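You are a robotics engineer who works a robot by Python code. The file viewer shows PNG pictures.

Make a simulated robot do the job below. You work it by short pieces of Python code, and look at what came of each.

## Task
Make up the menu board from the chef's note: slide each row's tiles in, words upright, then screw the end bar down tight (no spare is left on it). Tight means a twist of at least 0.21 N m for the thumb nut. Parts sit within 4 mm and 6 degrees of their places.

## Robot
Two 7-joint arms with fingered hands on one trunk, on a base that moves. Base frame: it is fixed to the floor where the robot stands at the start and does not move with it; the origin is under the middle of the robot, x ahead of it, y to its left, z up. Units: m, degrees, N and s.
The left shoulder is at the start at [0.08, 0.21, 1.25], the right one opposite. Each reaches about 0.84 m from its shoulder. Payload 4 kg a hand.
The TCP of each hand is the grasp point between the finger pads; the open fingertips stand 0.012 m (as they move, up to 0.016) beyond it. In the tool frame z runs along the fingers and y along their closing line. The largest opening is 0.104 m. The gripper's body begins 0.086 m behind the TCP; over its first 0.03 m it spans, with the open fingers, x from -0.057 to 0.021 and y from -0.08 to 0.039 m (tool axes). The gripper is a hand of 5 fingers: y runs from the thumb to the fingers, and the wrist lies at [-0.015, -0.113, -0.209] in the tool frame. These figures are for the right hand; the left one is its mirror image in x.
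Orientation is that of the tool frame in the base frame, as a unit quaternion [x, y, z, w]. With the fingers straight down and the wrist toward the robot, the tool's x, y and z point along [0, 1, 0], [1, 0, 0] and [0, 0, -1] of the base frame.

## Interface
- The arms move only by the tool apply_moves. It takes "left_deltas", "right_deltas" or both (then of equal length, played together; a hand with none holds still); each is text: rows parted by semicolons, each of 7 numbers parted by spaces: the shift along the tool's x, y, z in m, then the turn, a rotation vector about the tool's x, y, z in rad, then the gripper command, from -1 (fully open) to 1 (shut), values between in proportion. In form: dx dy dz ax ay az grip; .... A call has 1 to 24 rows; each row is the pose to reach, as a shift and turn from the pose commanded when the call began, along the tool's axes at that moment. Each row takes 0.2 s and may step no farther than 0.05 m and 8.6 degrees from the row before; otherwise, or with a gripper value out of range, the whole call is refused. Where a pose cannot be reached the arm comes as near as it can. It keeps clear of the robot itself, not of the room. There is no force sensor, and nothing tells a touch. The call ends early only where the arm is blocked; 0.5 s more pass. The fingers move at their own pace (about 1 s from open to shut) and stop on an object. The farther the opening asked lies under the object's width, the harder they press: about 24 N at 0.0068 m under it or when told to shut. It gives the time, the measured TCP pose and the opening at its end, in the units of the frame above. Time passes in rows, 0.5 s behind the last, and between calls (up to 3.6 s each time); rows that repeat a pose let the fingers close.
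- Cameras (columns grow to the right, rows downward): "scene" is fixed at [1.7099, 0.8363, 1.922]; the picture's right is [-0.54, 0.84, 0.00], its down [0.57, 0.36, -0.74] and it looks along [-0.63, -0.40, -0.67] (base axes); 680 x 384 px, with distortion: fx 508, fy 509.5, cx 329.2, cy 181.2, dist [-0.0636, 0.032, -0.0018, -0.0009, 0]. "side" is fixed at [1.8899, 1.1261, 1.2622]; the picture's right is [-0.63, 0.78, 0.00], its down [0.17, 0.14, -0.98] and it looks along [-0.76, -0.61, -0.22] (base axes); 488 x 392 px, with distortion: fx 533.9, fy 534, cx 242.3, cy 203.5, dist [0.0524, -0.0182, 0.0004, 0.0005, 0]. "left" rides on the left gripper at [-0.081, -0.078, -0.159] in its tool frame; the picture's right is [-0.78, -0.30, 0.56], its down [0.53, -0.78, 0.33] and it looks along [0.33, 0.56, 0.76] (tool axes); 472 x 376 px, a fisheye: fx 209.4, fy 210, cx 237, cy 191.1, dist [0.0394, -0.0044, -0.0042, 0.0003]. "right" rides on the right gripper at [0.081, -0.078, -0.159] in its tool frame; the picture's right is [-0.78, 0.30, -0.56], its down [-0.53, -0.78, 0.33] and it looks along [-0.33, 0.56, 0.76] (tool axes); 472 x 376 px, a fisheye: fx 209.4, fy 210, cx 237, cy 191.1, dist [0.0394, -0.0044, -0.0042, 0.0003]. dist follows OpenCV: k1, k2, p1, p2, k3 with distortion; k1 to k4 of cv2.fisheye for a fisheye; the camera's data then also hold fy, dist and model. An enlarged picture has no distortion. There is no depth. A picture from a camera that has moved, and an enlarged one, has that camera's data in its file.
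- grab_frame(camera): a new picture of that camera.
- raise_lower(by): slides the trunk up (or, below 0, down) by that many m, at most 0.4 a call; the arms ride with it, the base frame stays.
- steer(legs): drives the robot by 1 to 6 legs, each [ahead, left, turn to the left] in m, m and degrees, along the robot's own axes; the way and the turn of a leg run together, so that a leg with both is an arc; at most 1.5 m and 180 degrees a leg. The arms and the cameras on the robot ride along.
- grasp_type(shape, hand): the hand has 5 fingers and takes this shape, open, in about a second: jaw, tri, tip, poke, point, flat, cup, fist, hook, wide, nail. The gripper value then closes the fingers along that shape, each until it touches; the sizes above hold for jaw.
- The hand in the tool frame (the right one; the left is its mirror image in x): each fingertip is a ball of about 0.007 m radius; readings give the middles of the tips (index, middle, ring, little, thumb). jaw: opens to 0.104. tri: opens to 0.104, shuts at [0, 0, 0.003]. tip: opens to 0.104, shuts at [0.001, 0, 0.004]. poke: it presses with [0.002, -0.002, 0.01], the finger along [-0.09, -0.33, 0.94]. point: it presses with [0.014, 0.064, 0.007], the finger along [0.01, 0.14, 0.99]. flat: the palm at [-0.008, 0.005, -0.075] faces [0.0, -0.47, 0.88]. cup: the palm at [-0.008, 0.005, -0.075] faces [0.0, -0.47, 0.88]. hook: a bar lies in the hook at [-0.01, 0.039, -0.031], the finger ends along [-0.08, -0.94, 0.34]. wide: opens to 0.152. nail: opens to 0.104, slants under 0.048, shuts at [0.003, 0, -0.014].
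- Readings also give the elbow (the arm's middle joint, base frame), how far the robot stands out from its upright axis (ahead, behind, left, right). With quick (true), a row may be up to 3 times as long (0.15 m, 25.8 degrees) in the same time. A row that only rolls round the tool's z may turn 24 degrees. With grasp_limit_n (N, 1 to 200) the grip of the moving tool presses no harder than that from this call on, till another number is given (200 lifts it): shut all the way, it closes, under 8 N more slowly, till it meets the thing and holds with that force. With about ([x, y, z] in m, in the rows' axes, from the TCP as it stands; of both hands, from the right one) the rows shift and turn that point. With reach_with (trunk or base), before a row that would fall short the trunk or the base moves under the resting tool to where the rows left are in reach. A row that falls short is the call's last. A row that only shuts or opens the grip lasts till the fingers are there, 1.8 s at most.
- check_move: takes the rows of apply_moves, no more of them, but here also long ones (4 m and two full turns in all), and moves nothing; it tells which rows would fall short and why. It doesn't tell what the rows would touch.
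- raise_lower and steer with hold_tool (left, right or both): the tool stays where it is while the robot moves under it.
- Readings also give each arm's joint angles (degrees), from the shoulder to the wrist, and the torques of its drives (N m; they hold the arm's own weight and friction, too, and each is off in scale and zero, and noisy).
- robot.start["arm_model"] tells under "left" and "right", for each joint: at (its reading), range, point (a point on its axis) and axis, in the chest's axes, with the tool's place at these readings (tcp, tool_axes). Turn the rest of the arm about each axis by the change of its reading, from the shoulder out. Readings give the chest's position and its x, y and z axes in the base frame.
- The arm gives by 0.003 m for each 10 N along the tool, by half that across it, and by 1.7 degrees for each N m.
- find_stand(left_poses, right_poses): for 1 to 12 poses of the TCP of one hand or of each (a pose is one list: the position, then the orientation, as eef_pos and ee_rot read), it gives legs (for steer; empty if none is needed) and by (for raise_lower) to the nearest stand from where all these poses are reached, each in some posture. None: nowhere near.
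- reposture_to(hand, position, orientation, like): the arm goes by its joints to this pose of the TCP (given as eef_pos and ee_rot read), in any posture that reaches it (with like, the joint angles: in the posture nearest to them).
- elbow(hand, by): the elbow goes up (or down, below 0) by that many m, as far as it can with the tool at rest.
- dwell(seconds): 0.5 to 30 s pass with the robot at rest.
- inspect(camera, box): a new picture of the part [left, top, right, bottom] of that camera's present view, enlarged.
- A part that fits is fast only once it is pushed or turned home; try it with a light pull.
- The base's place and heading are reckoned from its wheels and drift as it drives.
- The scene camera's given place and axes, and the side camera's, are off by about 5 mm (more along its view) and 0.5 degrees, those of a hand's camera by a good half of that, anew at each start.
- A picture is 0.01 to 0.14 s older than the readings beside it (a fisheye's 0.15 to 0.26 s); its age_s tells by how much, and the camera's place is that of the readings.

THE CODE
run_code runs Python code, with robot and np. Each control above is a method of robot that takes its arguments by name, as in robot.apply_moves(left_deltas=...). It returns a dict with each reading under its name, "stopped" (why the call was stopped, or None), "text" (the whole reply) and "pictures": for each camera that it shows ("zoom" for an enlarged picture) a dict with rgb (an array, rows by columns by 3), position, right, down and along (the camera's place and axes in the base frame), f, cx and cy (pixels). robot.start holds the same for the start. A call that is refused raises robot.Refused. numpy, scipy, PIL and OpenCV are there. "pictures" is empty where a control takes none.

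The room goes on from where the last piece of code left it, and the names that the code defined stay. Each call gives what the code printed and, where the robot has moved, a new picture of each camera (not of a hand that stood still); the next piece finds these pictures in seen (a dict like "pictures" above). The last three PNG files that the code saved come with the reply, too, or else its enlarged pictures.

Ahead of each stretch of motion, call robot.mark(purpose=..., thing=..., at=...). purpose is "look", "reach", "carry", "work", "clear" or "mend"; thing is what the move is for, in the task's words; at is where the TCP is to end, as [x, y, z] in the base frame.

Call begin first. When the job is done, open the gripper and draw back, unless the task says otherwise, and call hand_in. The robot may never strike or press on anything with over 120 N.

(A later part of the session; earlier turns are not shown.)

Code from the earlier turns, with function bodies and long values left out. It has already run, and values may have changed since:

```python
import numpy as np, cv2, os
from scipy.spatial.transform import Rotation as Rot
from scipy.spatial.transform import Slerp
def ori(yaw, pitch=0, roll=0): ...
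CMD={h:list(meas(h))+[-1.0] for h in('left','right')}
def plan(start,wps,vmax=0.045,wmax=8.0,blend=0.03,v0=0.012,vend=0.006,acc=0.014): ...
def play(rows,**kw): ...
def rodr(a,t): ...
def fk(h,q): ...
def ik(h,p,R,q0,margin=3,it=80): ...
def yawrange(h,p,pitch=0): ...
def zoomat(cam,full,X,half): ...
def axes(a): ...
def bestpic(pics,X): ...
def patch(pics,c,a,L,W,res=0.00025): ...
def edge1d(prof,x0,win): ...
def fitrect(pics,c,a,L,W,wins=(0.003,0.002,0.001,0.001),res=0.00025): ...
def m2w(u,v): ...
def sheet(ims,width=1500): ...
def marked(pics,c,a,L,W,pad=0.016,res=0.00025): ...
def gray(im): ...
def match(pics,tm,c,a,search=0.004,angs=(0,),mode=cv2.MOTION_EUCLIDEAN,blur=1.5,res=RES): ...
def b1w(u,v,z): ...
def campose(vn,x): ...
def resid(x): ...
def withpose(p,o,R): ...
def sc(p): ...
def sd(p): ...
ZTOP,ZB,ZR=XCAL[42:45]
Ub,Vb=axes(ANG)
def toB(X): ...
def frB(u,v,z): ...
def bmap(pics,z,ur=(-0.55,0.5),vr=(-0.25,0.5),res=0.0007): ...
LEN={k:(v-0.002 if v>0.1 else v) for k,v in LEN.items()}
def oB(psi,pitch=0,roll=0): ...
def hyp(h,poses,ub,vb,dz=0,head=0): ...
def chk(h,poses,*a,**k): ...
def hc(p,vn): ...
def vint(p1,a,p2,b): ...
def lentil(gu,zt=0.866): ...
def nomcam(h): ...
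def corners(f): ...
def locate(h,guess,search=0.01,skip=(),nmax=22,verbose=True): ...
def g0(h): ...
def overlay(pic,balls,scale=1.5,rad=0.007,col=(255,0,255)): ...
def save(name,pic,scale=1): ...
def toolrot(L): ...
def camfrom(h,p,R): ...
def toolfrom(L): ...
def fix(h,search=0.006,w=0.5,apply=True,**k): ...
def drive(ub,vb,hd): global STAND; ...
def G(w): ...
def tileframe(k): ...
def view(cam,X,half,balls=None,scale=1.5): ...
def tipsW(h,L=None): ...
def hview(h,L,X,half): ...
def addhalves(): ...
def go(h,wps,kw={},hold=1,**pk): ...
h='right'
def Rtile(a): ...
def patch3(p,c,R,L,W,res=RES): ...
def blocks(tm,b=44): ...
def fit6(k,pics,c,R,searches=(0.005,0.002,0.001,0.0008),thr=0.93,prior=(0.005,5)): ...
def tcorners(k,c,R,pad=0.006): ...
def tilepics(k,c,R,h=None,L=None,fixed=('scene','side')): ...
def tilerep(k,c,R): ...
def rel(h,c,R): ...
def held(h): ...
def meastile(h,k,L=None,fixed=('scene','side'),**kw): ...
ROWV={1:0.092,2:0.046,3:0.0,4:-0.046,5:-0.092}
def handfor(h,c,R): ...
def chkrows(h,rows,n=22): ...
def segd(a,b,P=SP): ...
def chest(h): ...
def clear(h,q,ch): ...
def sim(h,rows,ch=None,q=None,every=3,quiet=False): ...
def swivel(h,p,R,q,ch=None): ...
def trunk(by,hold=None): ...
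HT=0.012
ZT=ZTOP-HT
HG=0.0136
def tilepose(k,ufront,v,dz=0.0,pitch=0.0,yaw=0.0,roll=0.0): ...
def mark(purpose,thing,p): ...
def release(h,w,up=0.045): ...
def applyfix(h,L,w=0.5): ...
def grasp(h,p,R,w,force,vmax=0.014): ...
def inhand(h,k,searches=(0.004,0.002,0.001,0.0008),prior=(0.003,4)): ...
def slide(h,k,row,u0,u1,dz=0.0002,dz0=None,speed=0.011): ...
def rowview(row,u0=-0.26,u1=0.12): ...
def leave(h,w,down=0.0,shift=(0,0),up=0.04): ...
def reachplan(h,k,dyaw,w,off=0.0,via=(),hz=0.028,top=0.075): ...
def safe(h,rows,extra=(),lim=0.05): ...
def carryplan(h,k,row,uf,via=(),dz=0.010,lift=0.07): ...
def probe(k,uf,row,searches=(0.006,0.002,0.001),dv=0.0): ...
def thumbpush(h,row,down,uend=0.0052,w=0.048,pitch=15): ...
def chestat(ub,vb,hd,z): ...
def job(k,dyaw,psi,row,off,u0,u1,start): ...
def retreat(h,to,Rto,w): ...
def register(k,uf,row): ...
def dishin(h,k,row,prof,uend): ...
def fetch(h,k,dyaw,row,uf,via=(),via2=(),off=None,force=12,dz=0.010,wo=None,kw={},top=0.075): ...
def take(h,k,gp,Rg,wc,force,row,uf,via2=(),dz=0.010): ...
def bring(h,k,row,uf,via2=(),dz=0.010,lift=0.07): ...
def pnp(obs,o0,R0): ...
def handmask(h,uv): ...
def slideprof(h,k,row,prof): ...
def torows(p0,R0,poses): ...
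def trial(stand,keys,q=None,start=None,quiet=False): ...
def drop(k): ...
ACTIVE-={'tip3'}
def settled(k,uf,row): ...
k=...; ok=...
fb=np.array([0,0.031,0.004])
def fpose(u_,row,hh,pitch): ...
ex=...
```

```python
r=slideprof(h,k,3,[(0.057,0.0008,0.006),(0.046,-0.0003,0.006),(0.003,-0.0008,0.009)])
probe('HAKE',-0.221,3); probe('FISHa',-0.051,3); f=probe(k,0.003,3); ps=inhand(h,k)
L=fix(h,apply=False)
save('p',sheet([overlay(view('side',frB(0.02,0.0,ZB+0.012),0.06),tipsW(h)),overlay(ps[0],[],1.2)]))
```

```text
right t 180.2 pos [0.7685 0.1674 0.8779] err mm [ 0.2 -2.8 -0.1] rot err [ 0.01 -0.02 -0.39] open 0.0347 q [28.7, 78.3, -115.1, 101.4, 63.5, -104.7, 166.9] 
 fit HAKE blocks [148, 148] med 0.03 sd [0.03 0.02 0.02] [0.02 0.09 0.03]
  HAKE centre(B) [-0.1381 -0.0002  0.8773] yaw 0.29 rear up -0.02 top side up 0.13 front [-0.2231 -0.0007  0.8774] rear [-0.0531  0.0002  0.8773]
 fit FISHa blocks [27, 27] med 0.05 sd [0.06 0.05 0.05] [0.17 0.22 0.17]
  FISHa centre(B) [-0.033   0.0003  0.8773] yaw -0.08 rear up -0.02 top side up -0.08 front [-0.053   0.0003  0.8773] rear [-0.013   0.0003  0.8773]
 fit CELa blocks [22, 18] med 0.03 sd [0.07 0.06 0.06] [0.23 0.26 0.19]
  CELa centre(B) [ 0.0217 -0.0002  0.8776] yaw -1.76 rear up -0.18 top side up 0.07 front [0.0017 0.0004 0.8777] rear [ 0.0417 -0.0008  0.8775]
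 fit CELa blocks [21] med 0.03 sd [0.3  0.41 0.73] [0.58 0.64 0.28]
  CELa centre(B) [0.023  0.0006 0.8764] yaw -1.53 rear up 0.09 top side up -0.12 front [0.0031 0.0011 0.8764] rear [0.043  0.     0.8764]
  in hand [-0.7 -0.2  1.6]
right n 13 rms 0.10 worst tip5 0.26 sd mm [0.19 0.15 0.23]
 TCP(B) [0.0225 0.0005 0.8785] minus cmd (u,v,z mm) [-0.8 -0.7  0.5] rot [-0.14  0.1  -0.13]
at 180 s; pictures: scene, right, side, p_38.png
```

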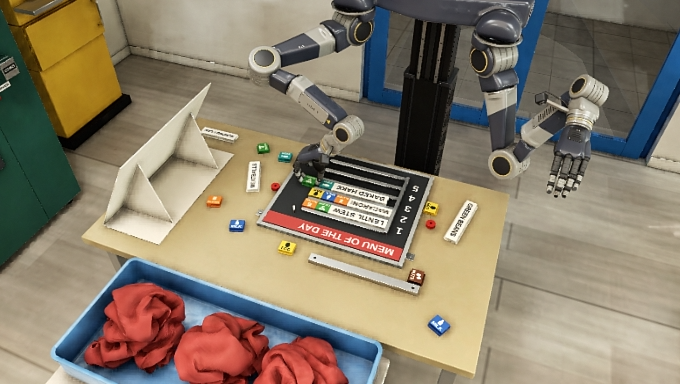

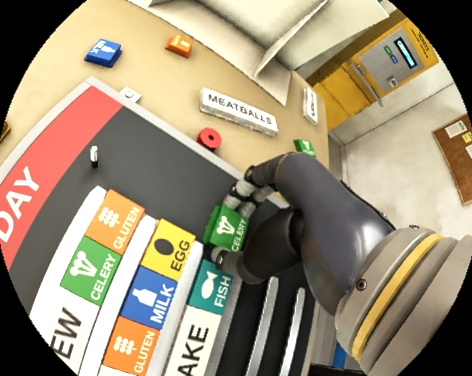

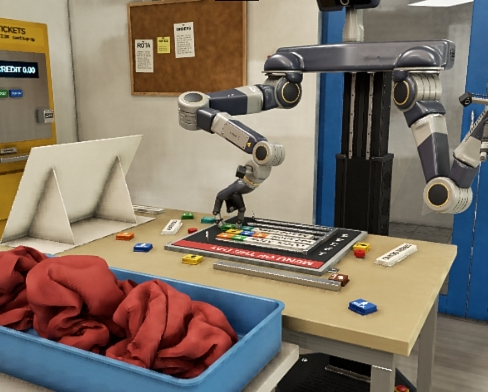

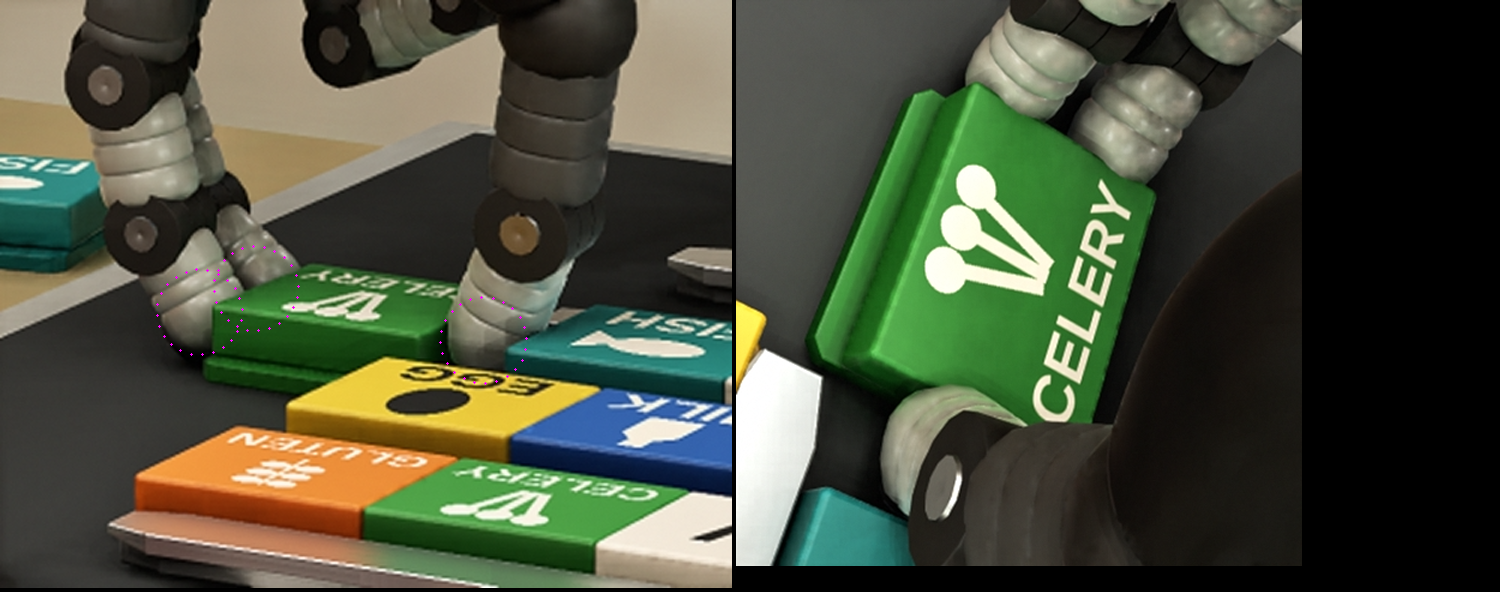

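```python
def fingerpush(h,row,hh=0.0094,uend=0.0048,w=0.048,pitch=-14):
    p,R,g=CMD[h]; b0=p+R.apply(fb); B=toB(b0)
    mark('work','push row %d home'%row,frB(uend-0.03,ROWV[row],ZB+hh+0.011))
    rows=[(p,R,G(w))]
    Re=oB(-90,pitch); sl=Slerp([0,1],Rot.concatenate([R,Re])); b1=frB(B[0],ROWV[row],ZB+hh)
    for t in(0.3,0.7,1.0): Rt=sl(t); rows.append((b0+(b1-b0)*t-Rt.apply(fb),Rt,G(w)))
    rows+=plan(rows[-1],[(frB(0.03,ROWV[row],ZB+hh)-Re.apply(fb),Re,None,0.007),(frB(uend,ROWV[row],ZB+hh)-Re.apply(fb),Re,None,0.009)],v0=0.004,vend=0.002,acc=0.002,blend=0.001)
    print('fingers from',B,len(rows)); return play({h:rows})
r=fingerpush(h,3)
probe('HAKE',-0.2485,3); probe('FISHa',-0.079,3); probe(k,-0.039,3)
save('p',sheet([overlay(view('side',frB(-0.005,0.0,ZB+0.015),0.065),tipsW(h)),rowview(3)]))
```

```text
fingers from [0.0543 0.0001 0.8742] 13
right t 184.1 pos [0.7601 0.2126 0.8844] err mm [ 1.9 -4.2 -1.7] rot err [-0.04 -0.12 -0.41] open 0.05 q [32.8, 77.2, -109.7, 105.1, 64.8, -97.1, 162.9] 
 fit HAKE blocks [148, 148] med 0.09 sd [0.03 0.02 0.02] [0.03 0.1  0.03]
  HAKE centre(B) [-0.1638 -0.      0.8774] yaw -0.01 rear up -0.03 top side up 0.14 front [-0.2488 -0.      0.8775] rear [-0.0788 -0.      0.8774]
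 fit FISHa blocks [18, 27] med 0.05 sd [0.08 0.06 0.05] [0.19 0.24 0.19]
  FISHa centre(B) [-0.0588  0.0003  0.8773] yaw -0.43 rear up -0.11 top side up -0.11 front [-0.0788  0.0004  0.8774] rear [-0.0388  0.0001  0.8773]
 fit CELa blocks [22, 22] med 0.04 sd [0.07 0.05 0.05] [0.21 0.23 0.18]
  CELa centre(B) [-0.0187  0.0005  0.8774] yaw -0.14 rear up 0.08 top side up -0.05 front [-0.0387  0.0005  0.8773] rear [0.0013 0.0004 0.8774]
at 184 s; pictures: scene, right, side, p_39.png
```

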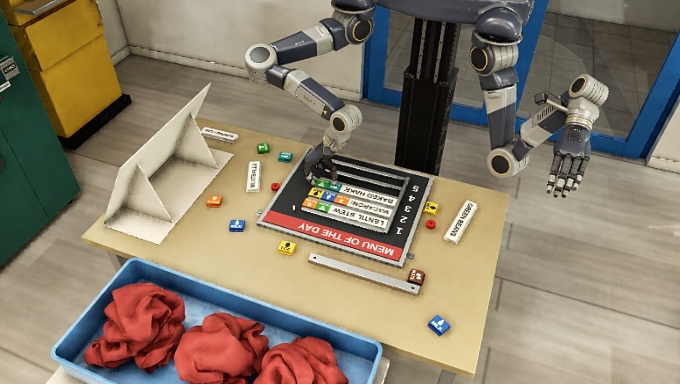

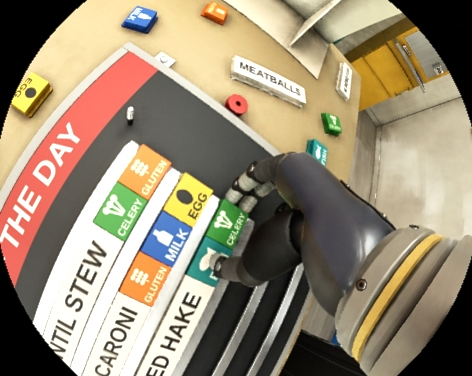

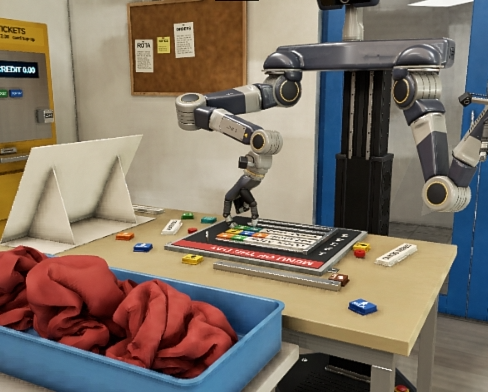

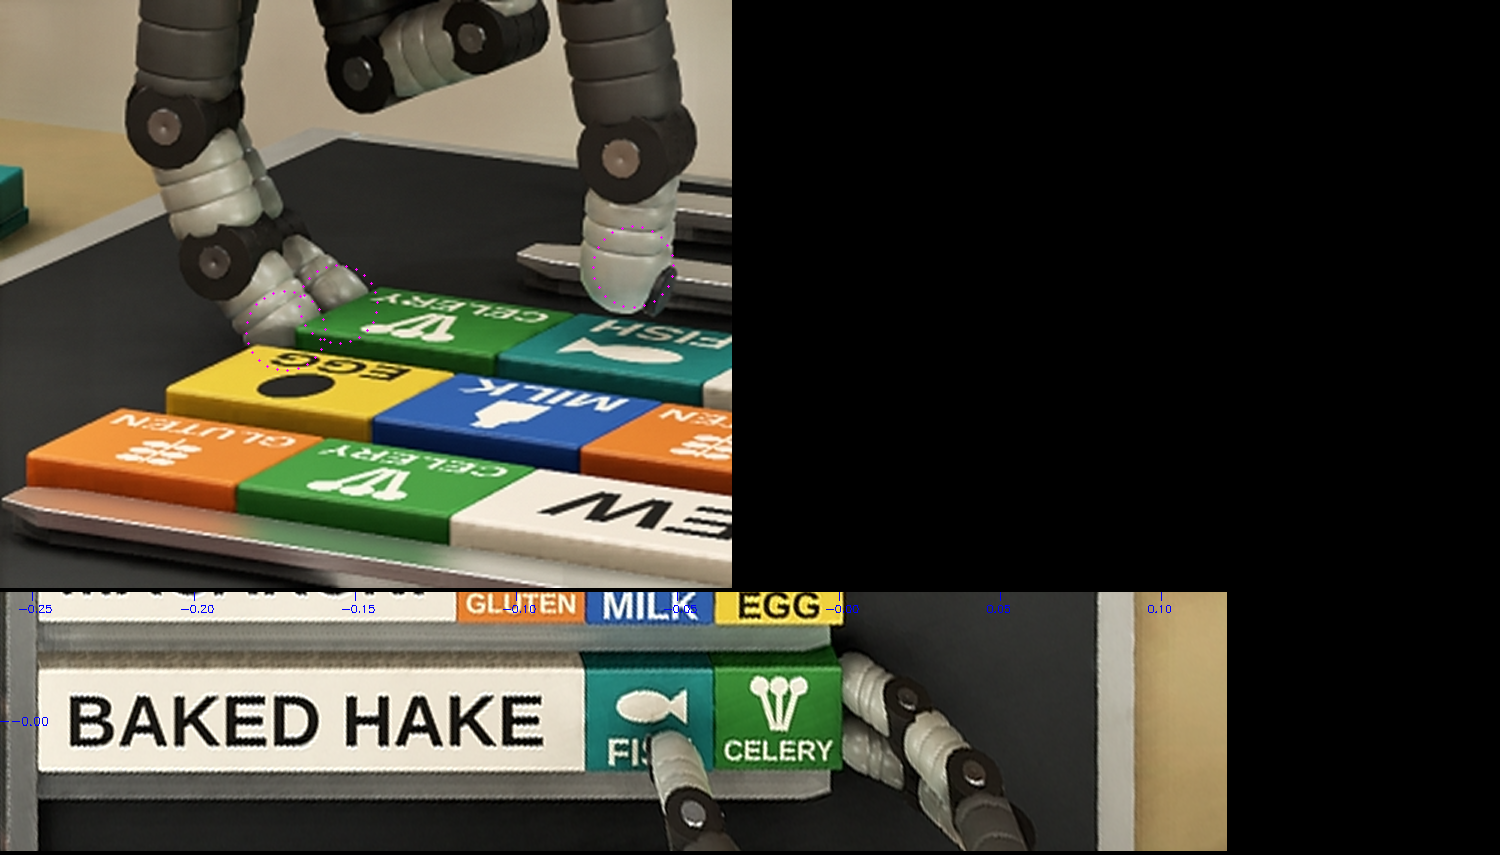

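```python
for k_,uf in(('HAKE',-0.2488),('FISHa',-0.0788),('CELa',-0.0387)): register(k_,uf,3)
def reach_after_push(h,k,dyaw,w,off,via=(),top=0.07):
    c,a,u,v=tileframe(k); gp=np.r_[(c+u*off)[:2],ZT+HG]; Rg=ori(a+dyaw); p,R,g=CMD[h]
    wps=[(p+Ub*0.008+[0,0,0.004],R,None,0.008),(p+Ub*0.012+[0,0,0.05],R,None)]+[(x_[0],x_[1],G(w)) for x_ in via]+[(gp+[0,0,top],Rg,G(w)),(gp+[0,0,0.028],Rg,None,0.02)]
    return plan(CMD[h],wps,vmax=0.045,wmax=8.3,blend=0.025,v0=0.004,vend=0.003),gp,Rg
k='MEAT'; CUR='MEATBALLS tile'
rows,gp,Rg=reach_after_push(h,k,0,0.044,0.039)
if safe(h,rows,[(gp,Rg,0)]):
    mark('reach',CUR,gp); r=play({h:rows+[rows[-1]]*3}); L=fix(h)
    if L is not None and np.linalg.norm(L['p']-L['cmd'][0])<0.005:
        ok=take(h,k,gp+[0,0,0.0005],Rg,0.022,24,4,0.008,dz=0.022); print(ok)
        if ok: ps=meastile(h,k)
```

```text
fit HAKE blocks [148, 148] med 0.09 sd [0.03 0.02 0.02] [0.03 0.1  0.03]
  HAKE centre(B) [-0.1638 -0.      0.8774] yaw -0.01 rear up -0.03 top side up 0.13 front [-0.2488 -0.      0.8775] rear [-0.0788 -0.      0.8774]
 fit FISHa blocks [18, 27] med 0.05 sd [0.08 0.06 0.05] [0.19 0.24 0.2 ]
  FISHa centre(B) [-0.0588  0.0003  0.8773] yaw -0.43 rear up -0.11 top side up -0.11 front [-0.0788  0.0004  0.8774] rear [-0.0388  0.0001  0.8773]
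 fit CELa blocks [22, 22] med 0.04 sd [0.07 0.05 0.05] [0.21 0.23 0.18]
  CELa centre(B) [-0.0187  0.0005  0.8773] yaw -0.15 rear up 0.08 top side up -0.05 front [-0.0387  0.0005  0.8773] rear [0.0013 0.0004 0.8774]
12 rows; every row is in reach ; clear 0.090 elbow min z 1.19 end [ 0.3  -0.24  1.25] [  69.   87. -129.  108.   35.  -71.  125.] True
right t 187.2 pos [ 0.7984 -0.0232  0.8918] err mm [ 0.8 -2.6 -1.2] rot err [-0.04 -0.25 -0.41] open 0.045 q [69.7, 92.5, -126.8, 112.4, 39.3, -71.7, 124.4] 
right n 7 rms 0.07 worst MEAT_r 0.15 sd mm [0.41 0.61 0.31]
 TCP(B) [ 0.2156 -0.0075  0.8943] minus cmd (u,v,z mm) [-0.6 -1.7  1.3] rot [0.12 0.06 0.  ]
right t 189.4 pos [ 0.799  -0.0236  0.8623] err mm [ 1.4 -3.  -3.2] rot err [-0.   -0.36 -0.41] open 0.0279 q [68.6, 87.6, -129.5, 108.7, 34.8, -71.1, 125.7] 
[[0.008, 0.0214, 0.0038], [-0.0097, 0.022, 0.0037]] [0.0007, -0.0198, 0.0019]
 fit MEAT blocks [68, 61] med 0.05 sd [0.02 0.05 0.11] [0.22 0.18 0.06]
  MEAT centre(B) [0.2003 0.0289 0.8639] yaw -65.70 rear up -0.18 top side up -1.47 front [0.1735 0.0881 0.8641] rear [ 0.227  -0.0304  0.8637]
  in hand [38.1 -0.1  1.6]
15 rows; every row is in reach ; clear 0.094 elbow min z 1.20 end [ 0.3  -0.26  1.2 ] [  73.   78. -137.  130.    4.  -57.   88.] True
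right t 193.1 pos [0.7381 0.0726 0.8971] err mm [-0.5 -2.6 -4. ] rot err [ 0.12  0.11 -0.47] open 0.0279 q [89.1, 92.0, -133.6, 126.6, 14.4, -33.5, 76.8] 
right n 17 rms 0.21 worst tip4 0.47 sd mm [0.17 0.35 0.22]
 TCP(B) [ 0.1106 -0.046   0.8998] minus cmd (u,v,z mm) [-0.5 -0.2 -1.3] rot [-0.1   0.16 -0.22]
 fit MEAT blocks [69, 57] med 0.04 sd [0.05 0.02 0.1 ] [0.13 0.26 0.06]
  MEAT centre(B) [ 0.072  -0.0472  0.897 ] yaw 0.68 rear up 1.38 top side up -0.81 front [ 0.0071 -0.048   0.8955] rear [ 0.137  -0.0464  0.8986]
  in hand [38.5 -1.2  2.6]
True
 fit MEAT blocks [86, 88] med 0.06 sd [0.04 0.03 0.03] [0.04 0.12 0.05]
  MEAT centre(B) [ 0.0718 -0.047   0.8973] yaw 0.41 rear up 1.19 top side up -0.47 front [ 0.0068 -0.0474  0.8959] rear [ 0.1367 -0.0465  0.8986]
  in hand [38.8 -0.9  2.4] [  0.5 178.9   2.9]
at 193 s; pictures: scene, right, side, p_40.png
```

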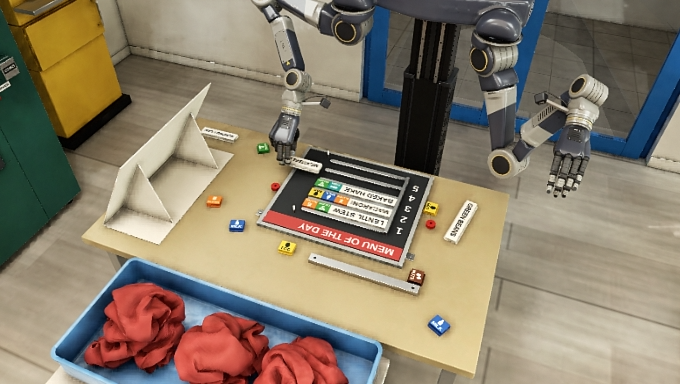

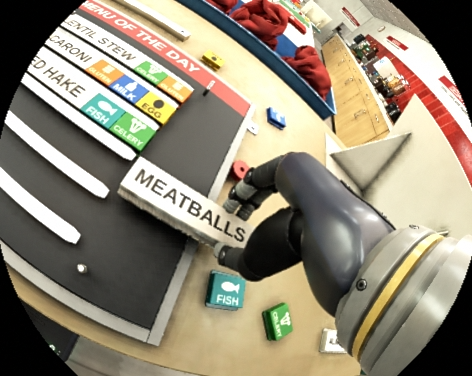

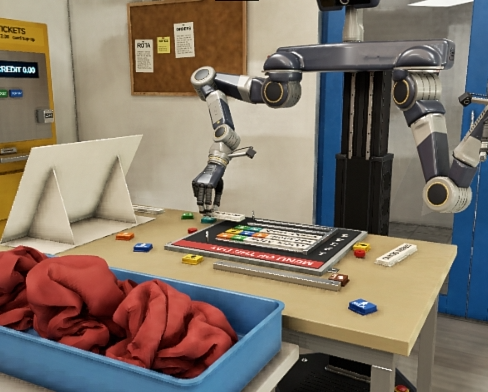

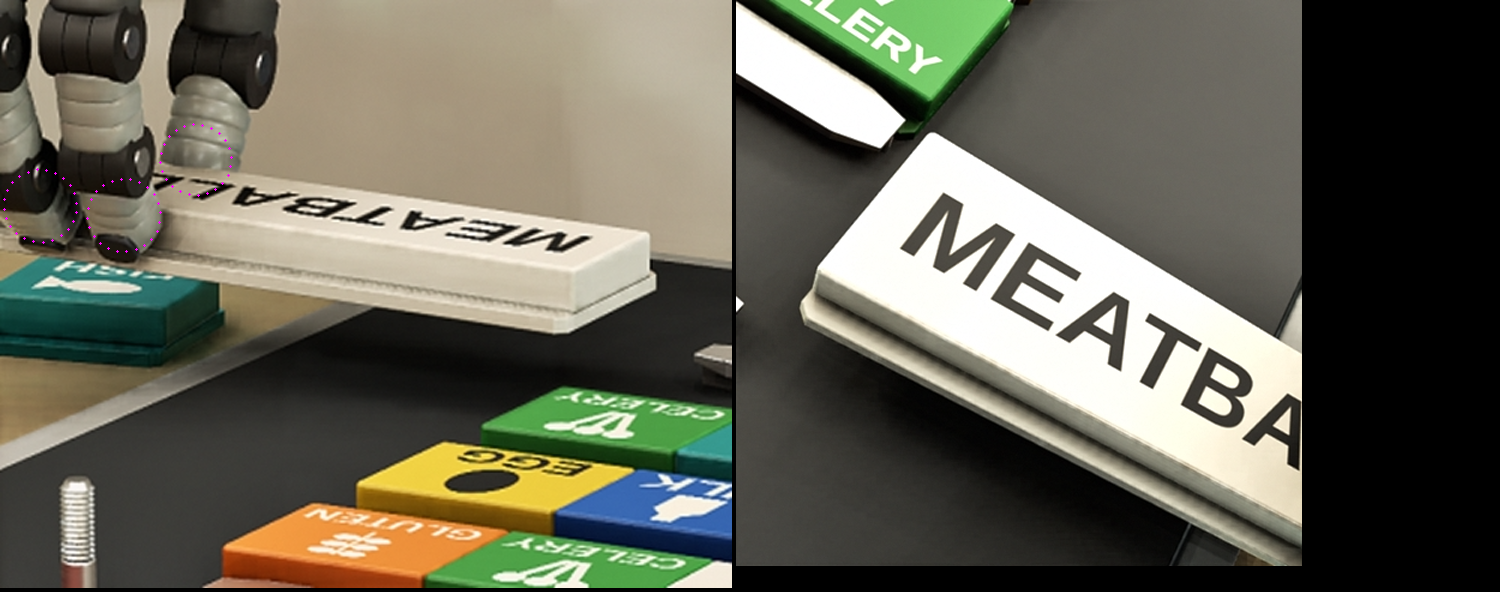

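```python
def nosedown(h,k,row,pitch=1.6,dz=-0.0015):
    p1,R1_=handfor(h,*tilepose(k,0.004,ROWV[row],dz,pitch))
    r=go(h,[(p1,R1_,None)],hold=0,vmax=0.009,v0=0.005,vend=0.002,acc=0.003); meastile(h,k)
    c6,R6=held(h); fr=toB(c6-R6.as_matrix()[:,0]*LEN[k]/2); return fr
fr=nosedown(h,k,4)
if abs(fr[1]-ROWV[4])<0.003 and fr[2]-ZB-HT<0.003 and fr[0]>0.002:
    r=dishin(h,k,4,[(0.0025,-0.0004,1.0,0.0015),(-0.009,-0.0004,0.95,0.005),(-0.04,-0.0003,0.6,0.012)],-0.083)
    ps=meastile(h,k)
save('p',sheet([overlay(view('side',frB(0.02,ROWV[4],ZB+0.012),0.06),[]),rowview(4)]))
```

```text
right t 194.2 pos [0.7414 0.0752 0.8779] err mm [ 3.  -3.3 -2.5] rot err [ 0.34  0.02 -0.04] open 0.0279 q [89.7, 86.4, -135.4, 124.2, 9.9, -34.9, 76.0] 
 fit MEAT blocks [87, 82] med 0.07 sd [0.04 0.03 0.03] [0.05 0.13 0.05]
  MEAT centre(B) [ 0.0692 -0.0452  0.878 ] yaw 0.46 rear up 0.45 top side up 0.32 front [ 0.0042 -0.0457  0.8775] rear [ 0.1342 -0.0447  0.8785]
  in hand [38.6 -0.2  2.1] [  -1.2 -179.9   -2.5]
end TCP [ 0.0206 -0.0464  0.8793]
right t 197.3 pos [0.7239 0.1602 0.8759] err mm [ 2.9 -3.7 -3.4] rot err [-0.04 -0.38  0.09] open 0.0279 q [79.3, 71.9, -135.2, 129.9, 4.1, -58.1, 79.7] 
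 fit MEAT blocks [84, 77] med 0.05 sd [0.04 0.03 0.03] [0.05 0.14 0.06]
  MEAT centre(B) [-0.0167 -0.0465  0.8773] yaw -0.53 rear up -0.07 top side up 0.25 front [-0.0817 -0.0459  0.8773] rear [ 0.0483 -0.0471  0.8772]
  in hand [37.3 -0.6  2. ] [  -0.3 -179.8   -2.1]
at 197 s; pictures: scene, right, side, p_41.png
```

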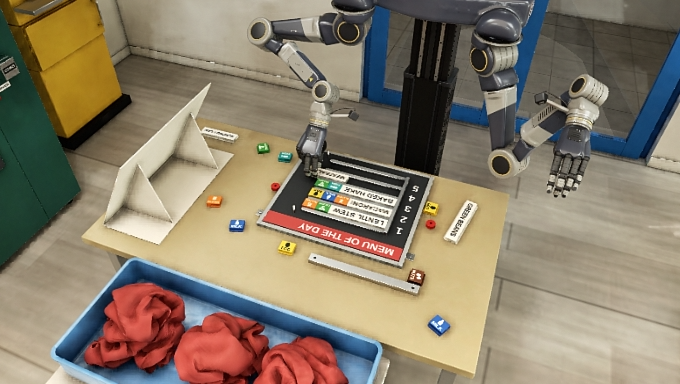

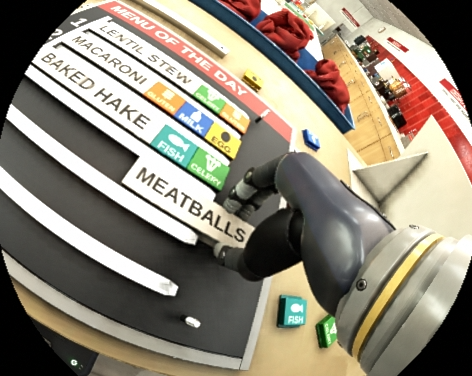

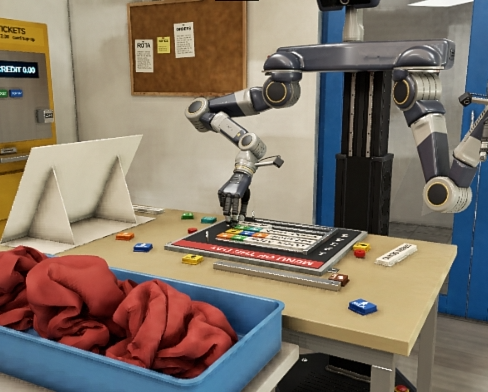

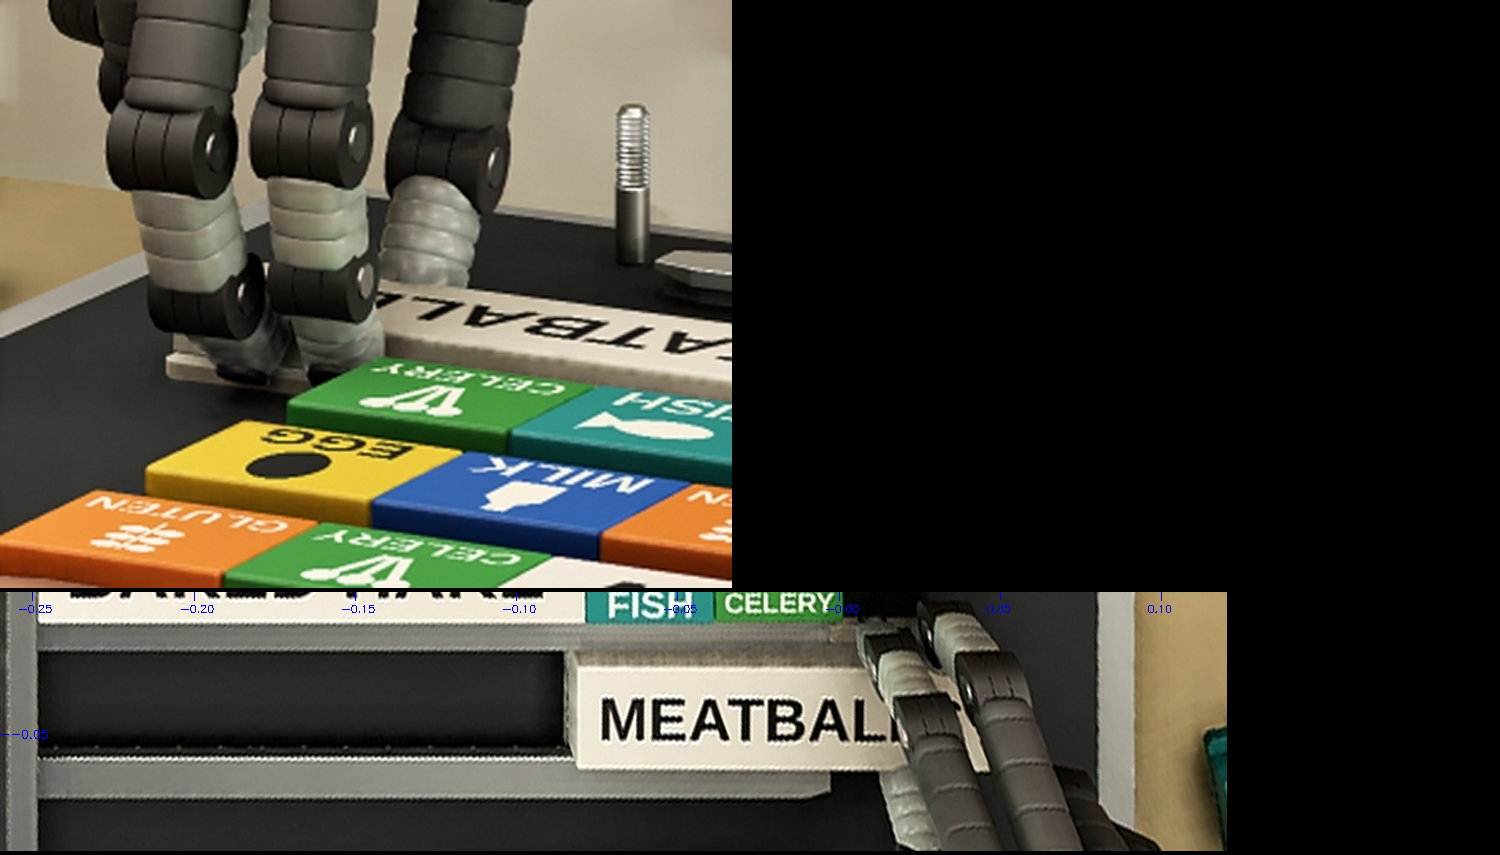

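```python
ACTIVE-={'tip4'}
r=leave(h,0.044); k='EGGc'; CUR='EGG tile'
ok=fetch(h,k,90,4,0.071,via2=[(frB(0.03,0.11,0.955),oB(0))]); print(ok)
```

```text
right t 199.4 pos [0.7221 0.1594 0.9163] err mm [ 1.1 -4.5 -3. ] rot err [-0.13 -0.31  0.09] open 0.0443 q [78.7, 76.9, -128.4, 135.9, 12.7, -61.6, 77.9] 
14 rows; every row is in reach ; clear 0.116 elbow min z 1.11 end [ 0.01 -0.03  1.13] [ -9.  69. -71.  21.  31. -91. 114.] True
right t 203.3 pos [1.0116 0.2559 0.8914] err mm [ 2.4 -3.4 -1.6] rot err [ 0.14 -0.21  0.05] open 0.0521 q [-5.5, 70.6, -70.5, 27.6, 30.1, -96.0, 113.6] 
right n 5 rms 0.05 worst LENTIL_r 0.07 sd mm [0.56 0.31 0.72]
 TCP(B) [-0.0202  0.2557  0.8936] minus cmd (u,v,z mm) [-1.1  1.3  0.6] rot [0.21 0.12 0.37]
right t 205.7 pos [1.0118 0.253  0.8638] err mm [ 2.6 -6.3 -1.2] rot err [ 0.01 -0.11 -0.41] open 0.0345 q [-7.7, 69.1, -72.2, 22.0, 31.5, -91.5, 114.3] 
[[0.008, 0.0242, 0.0047], [-0.0086, 0.0245, 0.0041]] [-0.0004, -0.0256, 0.0035]
 fit EGGc blocks [17] med 0.01 sd [0.29 0.52 0.87] [0.76 0.73 0.32]
  EGGc centre(B) [-0.0198  0.2553  0.8634] yaw -176.63 rear up -0.18 top side up 0.33 front [0.0002 0.2565 0.8634] rear [-0.0398  0.2541  0.8633]
  in hand [ 0.9 -0.6  1.6]
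28 rows; every row is in reach ; clear 0.086 elbow min z 1.12 end [ 0.28 -0.29  1.13] [  77.   67. -107.  102.  100.  -67.  -75.] True
right t 213.1 pos [0.7369 0.0908 0.8861] err mm [ 1.6 -4.9 -2.8] rot err [-0.15  0.13 -0.26] open 0.0343 q [82.1, 69.7, -103.5, 95.4, 105.4, -74.3, -86.2] 
right n 9 rms 0.15 worst tip5 0.26 sd mm [0.32 0.24 0.51]
 TCP(B) [ 0.092  -0.046   0.8889] minus cmd (u,v,z mm) [ 1.7 -0.8  0. ] rot [-0.09 -0.18 -0.04]
 fit EGGc blocks [17] med 0.02 sd [0.33 0.53 0.94] [0.78 0.77 0.34]
  EGGc centre(B) [ 0.0932 -0.0468  0.8866] yaw 0.31 rear up 0.57 top side up -0.54 front [ 0.0732 -0.0469  0.8864] rear [ 0.1132 -0.0467  0.8868]
  in hand [ 0.8 -1.2  2.4]
True
at 213 s; pictures: scene, right, side, p_42.png
```

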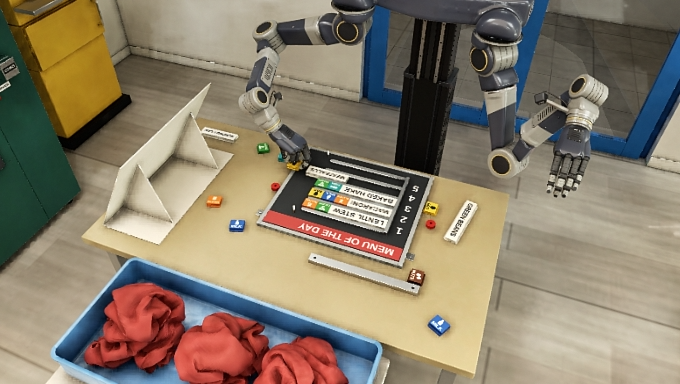

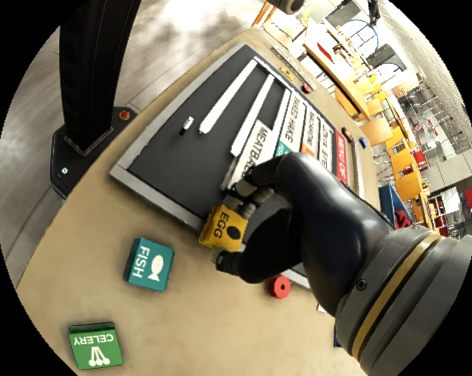

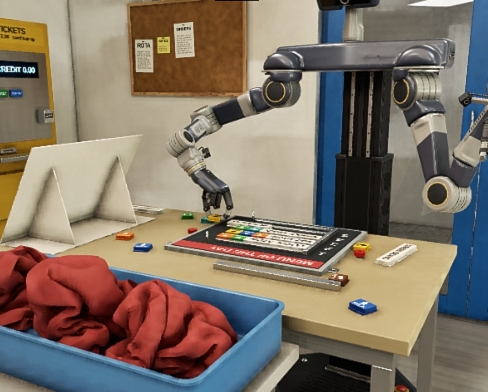

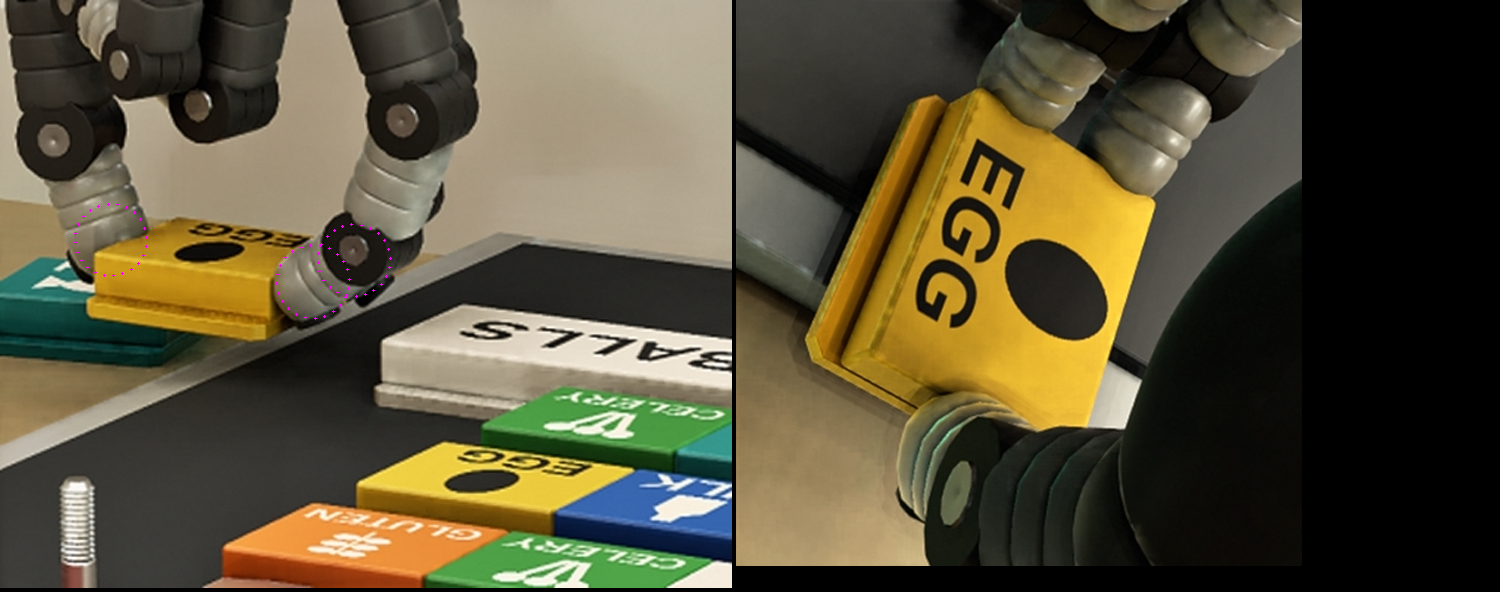

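```python
r=slideprof(h,k,4,[(0.071,0.0008,0.006),(0.05,-0.0005,0.007),(0.013,-0.0011,0.009)])
probe('MEAT',-0.135,4)
if settled(k,0.013,4):
    r=leave(h,0.05); k='CELc'; CUR='CELERY tile'
    for dy,w_,psi in((0,0.044,0),(90,0.053,90)):
        rows,gp,Rg=reachplan(h,k,dy,w_,top=0.065)
        car=plan((gp,Rg,0),[(gp+[0,0,0.07],None,None),(frB(0.09,-0.046,0.935),oB(psi),None),(frB(0.09,-0.046,0.88),None,None),(frB(0.021,-0.046,0.88),None,None)],blend=0.01)
        safe(h,rows,[(gp,Rg,0)]+car); o=sim(h,rows+[(gp,Rg,0)]+car,every=5)
```

```text
right t 215.6 pos [0.7256 0.1514 0.8771] err mm [ 1.3 -1.8 -1.6] rot err [ 0.26  0.04 -0.4 ] open 0.0342 q [78.4, 66.5, -106.4, 101.2, 100.4, -67.3, -77.1] 
 fit MEAT blocks [109, 106] med 0.09 sd [0.04 0.03 0.03] [0.04 0.12 0.05]
  MEAT centre(B) [-0.0726 -0.0472  0.8773] yaw -0.04 rear up -0.10 top side up 0.24 front [-0.1376 -0.0472  0.8774] rear [-0.0076 -0.0473  0.8772]
 fit EGGc blocks [2, 14] med 0.03 sd [0.23 0.19 0.1 ] [0.44 0.41 0.35]
  EGGc centre(B) [ 0.032  -0.046   0.8773] yaw 0.00 rear up 0.03 top side up 0.06 front [ 0.012  -0.046   0.8773] rear [ 0.052  -0.046   0.8773]
right t 217.6 pos [0.7266 0.153  0.9158] err mm [ 2.3 -0.2 -2.9] rot err [ 0.26  0.04 -0.4 ] open 0.0498 q [78.2, 70.8, -102.2, 105.1, 104.0, -69.6, -73.3] 
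21 rows; every row is in reach ; clear 0.123 elbow min z 1.15 end [ 0.3  -0.28  1.18] [  76.   75. -134.  130.    9.  -58.   81.] True
0 True clear 0.123 elbow [ 0.29 -0.31  1.15] [  81.   71. -103.  107.  103.  -68.  -70.]
5 True clear 0.137 elbow [ 0.27 -0.42  1.17] [ 104.   74. -110.  118.   90.  -50.  -40.]
10 True clear 0.172 elbow [ 0.28 -0.42  1.3 ] [ 104.   99. -128.  127.   42.  -22.   43.]
15 True clear 0.140 elbow [ 0.28 -0.42  1.29] [ 104.   97. -128.  131.   23.  -50.   92.]
20 True clear 0.137 elbow [ 0.29 -0.41  1.24] [ 102.   87. -130.  125.   19.  -63.  104.]
25 True clear 0.140 elbow [ 0.29 -0.41  1.28] [ 101.   95. -125.  132.   26.  -59.   97.]
30 True clear 0.211 elbow [ 0.3  -0.34  1.3 ] [  88.   98. -128.  133.   24.  -41.   81.]
35 True clear 0.185 elbow [ 0.3  -0.28  1.18] [  76.   75. -134.  130.    9.  -58.   81.]
10 rows; every row is in reach ; clear 0.058 elbow min z 1.15 end [ 0.29 -0.21  1.27] [  63.   93. -129.  102.  134.  -39.  -91.] True
0 True clear 0.117 elbow [ 0.29 -0.32  1.15] [  83.   71. -103.  106.  104.  -69.  -72.]
5 True clear 0.085 elbow [ 0.28 -0.42  1.3 ] [ 104.   98. -122.  104.  135.  -41.  -81.]
10 True clear 0.103 elbow [ 0.29 -0.41  1.28] [ 102.   94. -133.   96.  145.  -31.  -91.]
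15 True clear 0.067 elbow [ 0.29 -0.38  1.33] [  96.  103. -125.  103.  146.  -42.  -92.]
20 True clear 0.091 elbow [ 0.3  -0.26  1.3 ] [  73.   99. -123.   99.  140.  -54.  -99.]
24 True clear 0.119 elbow [ 0.29 -0.21  1.27] [  63.   93. -129.  102.  134.  -39.  -91.]
at 218 s; pictures: scene, right, side, 865_zoom.png, 866_zoom.png, 867_zoom.png
```

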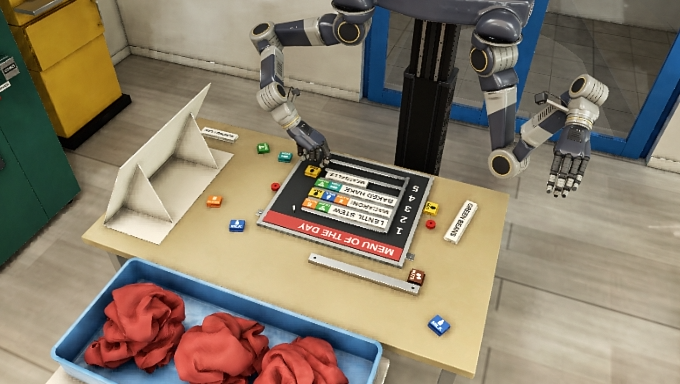

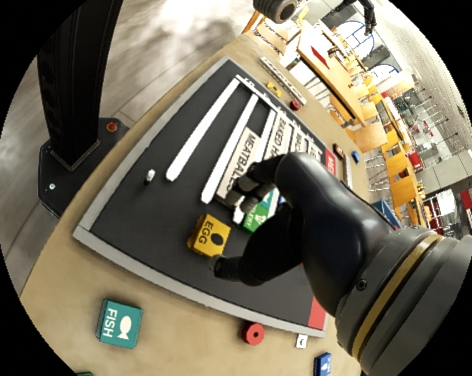

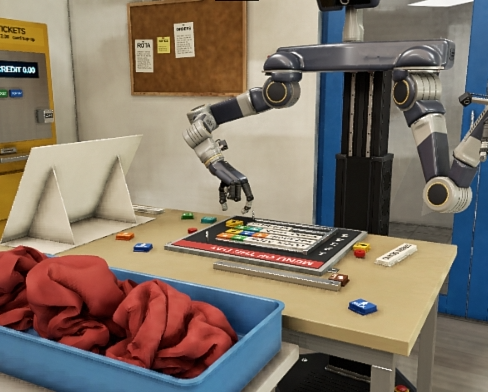

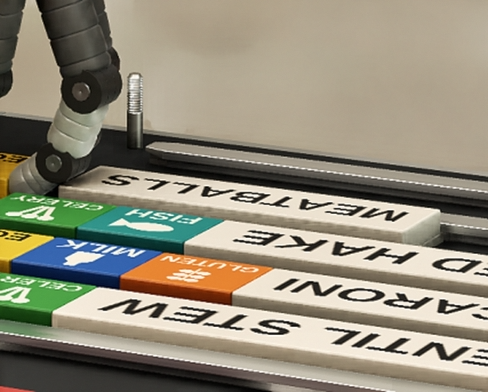

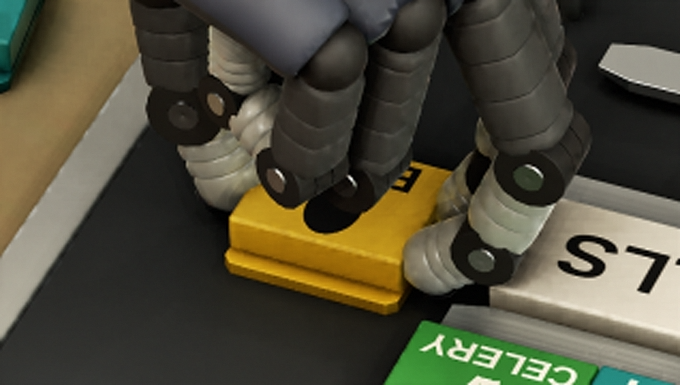

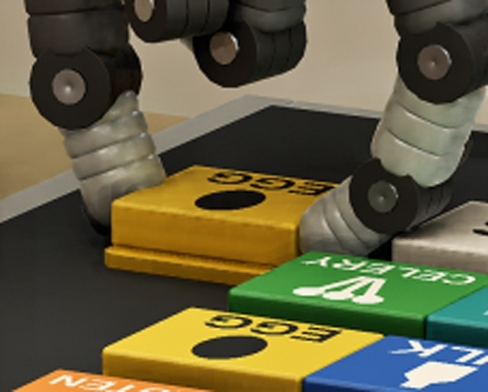

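```python
probe('EGGc',0.012,4)
ok=fetch(h,k,0,4,0.059,top=0.065); print(ok)
```

```text
fit EGGc blocks [18, 16] med 0.04 sd [0.08 0.07 0.06] [0.25 0.32 0.25]
  EGGc centre(B) [ 0.0322 -0.0458  0.8773] yaw -0.08 rear up 0.12 top side up 0.01 front [ 0.0122 -0.0458  0.8772] rear [ 0.0522 -0.0458  0.8773]
21 rows; every row is in reach ; clear 0.123 elbow min z 1.15 end [ 0.29 -0.41  1.22] [ 101.   83. -134.  122.   14.  -62.  106.] True
right t 222.5 pos [ 0.702  -0.062   0.8897] err mm [ 1.3  0.1 -3.3] rot err [ 0.19 -0.17 -0.21] open 0.0444 q [101.2, 88.6, -131.5, 125.5, 18.8, -61.8, 106.8] 
right n 3 rms 0.08 worst CELc 0.1 sd mm [0.6  1.41 1.17]
 TCP(B) [ 0.2363 -0.1081  0.8923] minus cmd (u,v,z mm) [-2.5  0.6 -0.7] rot [0.12 0.05 0.11]
right t 224.4 pos [ 0.7006 -0.0657  0.8633] err mm [-0.1 -3.6 -1.7] rot err [ 0.04 -0.11 -0.21] open 0.0324 q [100.9, 84.6, -135.3, 121.5, 13.6, -60.4, 108.3] 
[[0.009, 0.0217, 0.0043], [-0.0094, 0.023, 0.0022]] [-0.0006, -0.0217, 0.0018]
 fit CELc blocks [22] med 0.02 sd [0.03 0.49 0.73] [0.61 0.58 0.26]
  CELc centre(B) [ 0.2375 -0.1047  0.8636] yaw -56.19 rear up 0.20 top side up -0.67 front [ 0.2264 -0.088   0.8636] rear [ 0.2486 -0.1213  0.8637]
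  in hand [4.1 1.2 1.3]
13 rows; every row is in reach ; clear 0.125 elbow min z 1.19 end [ 0.3  -0.28  1.19] [  76.   77. -136.  130.    7.  -55.   84.] True
right t 227.7 pos [0.735  0.0973 0.8875] err mm [ 3.1 -5.1 -1.1] rot err [ 0.15 -0.07 -0.5 ] open 0.0282 q [83.8, 89.0, -136.1, 127.7, 9.5, -39.8, 83.4] 
right n 15 rms 0.18 worst tip5 0.56 sd mm [0.18 0.32 0.24]
 TCP(B) [ 0.0838 -0.0472  0.8895] minus cmd (u,v,z mm) [0.8 0.  0.8] rot [ 0.   -0.03 -0.19]
 fit CELc blocks [19] med 0.02 sd [0.47 0.3  0.83] [0.65 0.64 0.26]
  CELc centre(B) [ 0.0796 -0.0468  0.8871] yaw 1.05 rear up 0.84 top side up -1.10 front [ 0.0596 -0.0472  0.8869] rear [ 0.0996 -0.0464  0.8874]
  in hand [4.2 0.3 2.4]
True
at 228 s; pictures: scene, right, side, p_43.png
```

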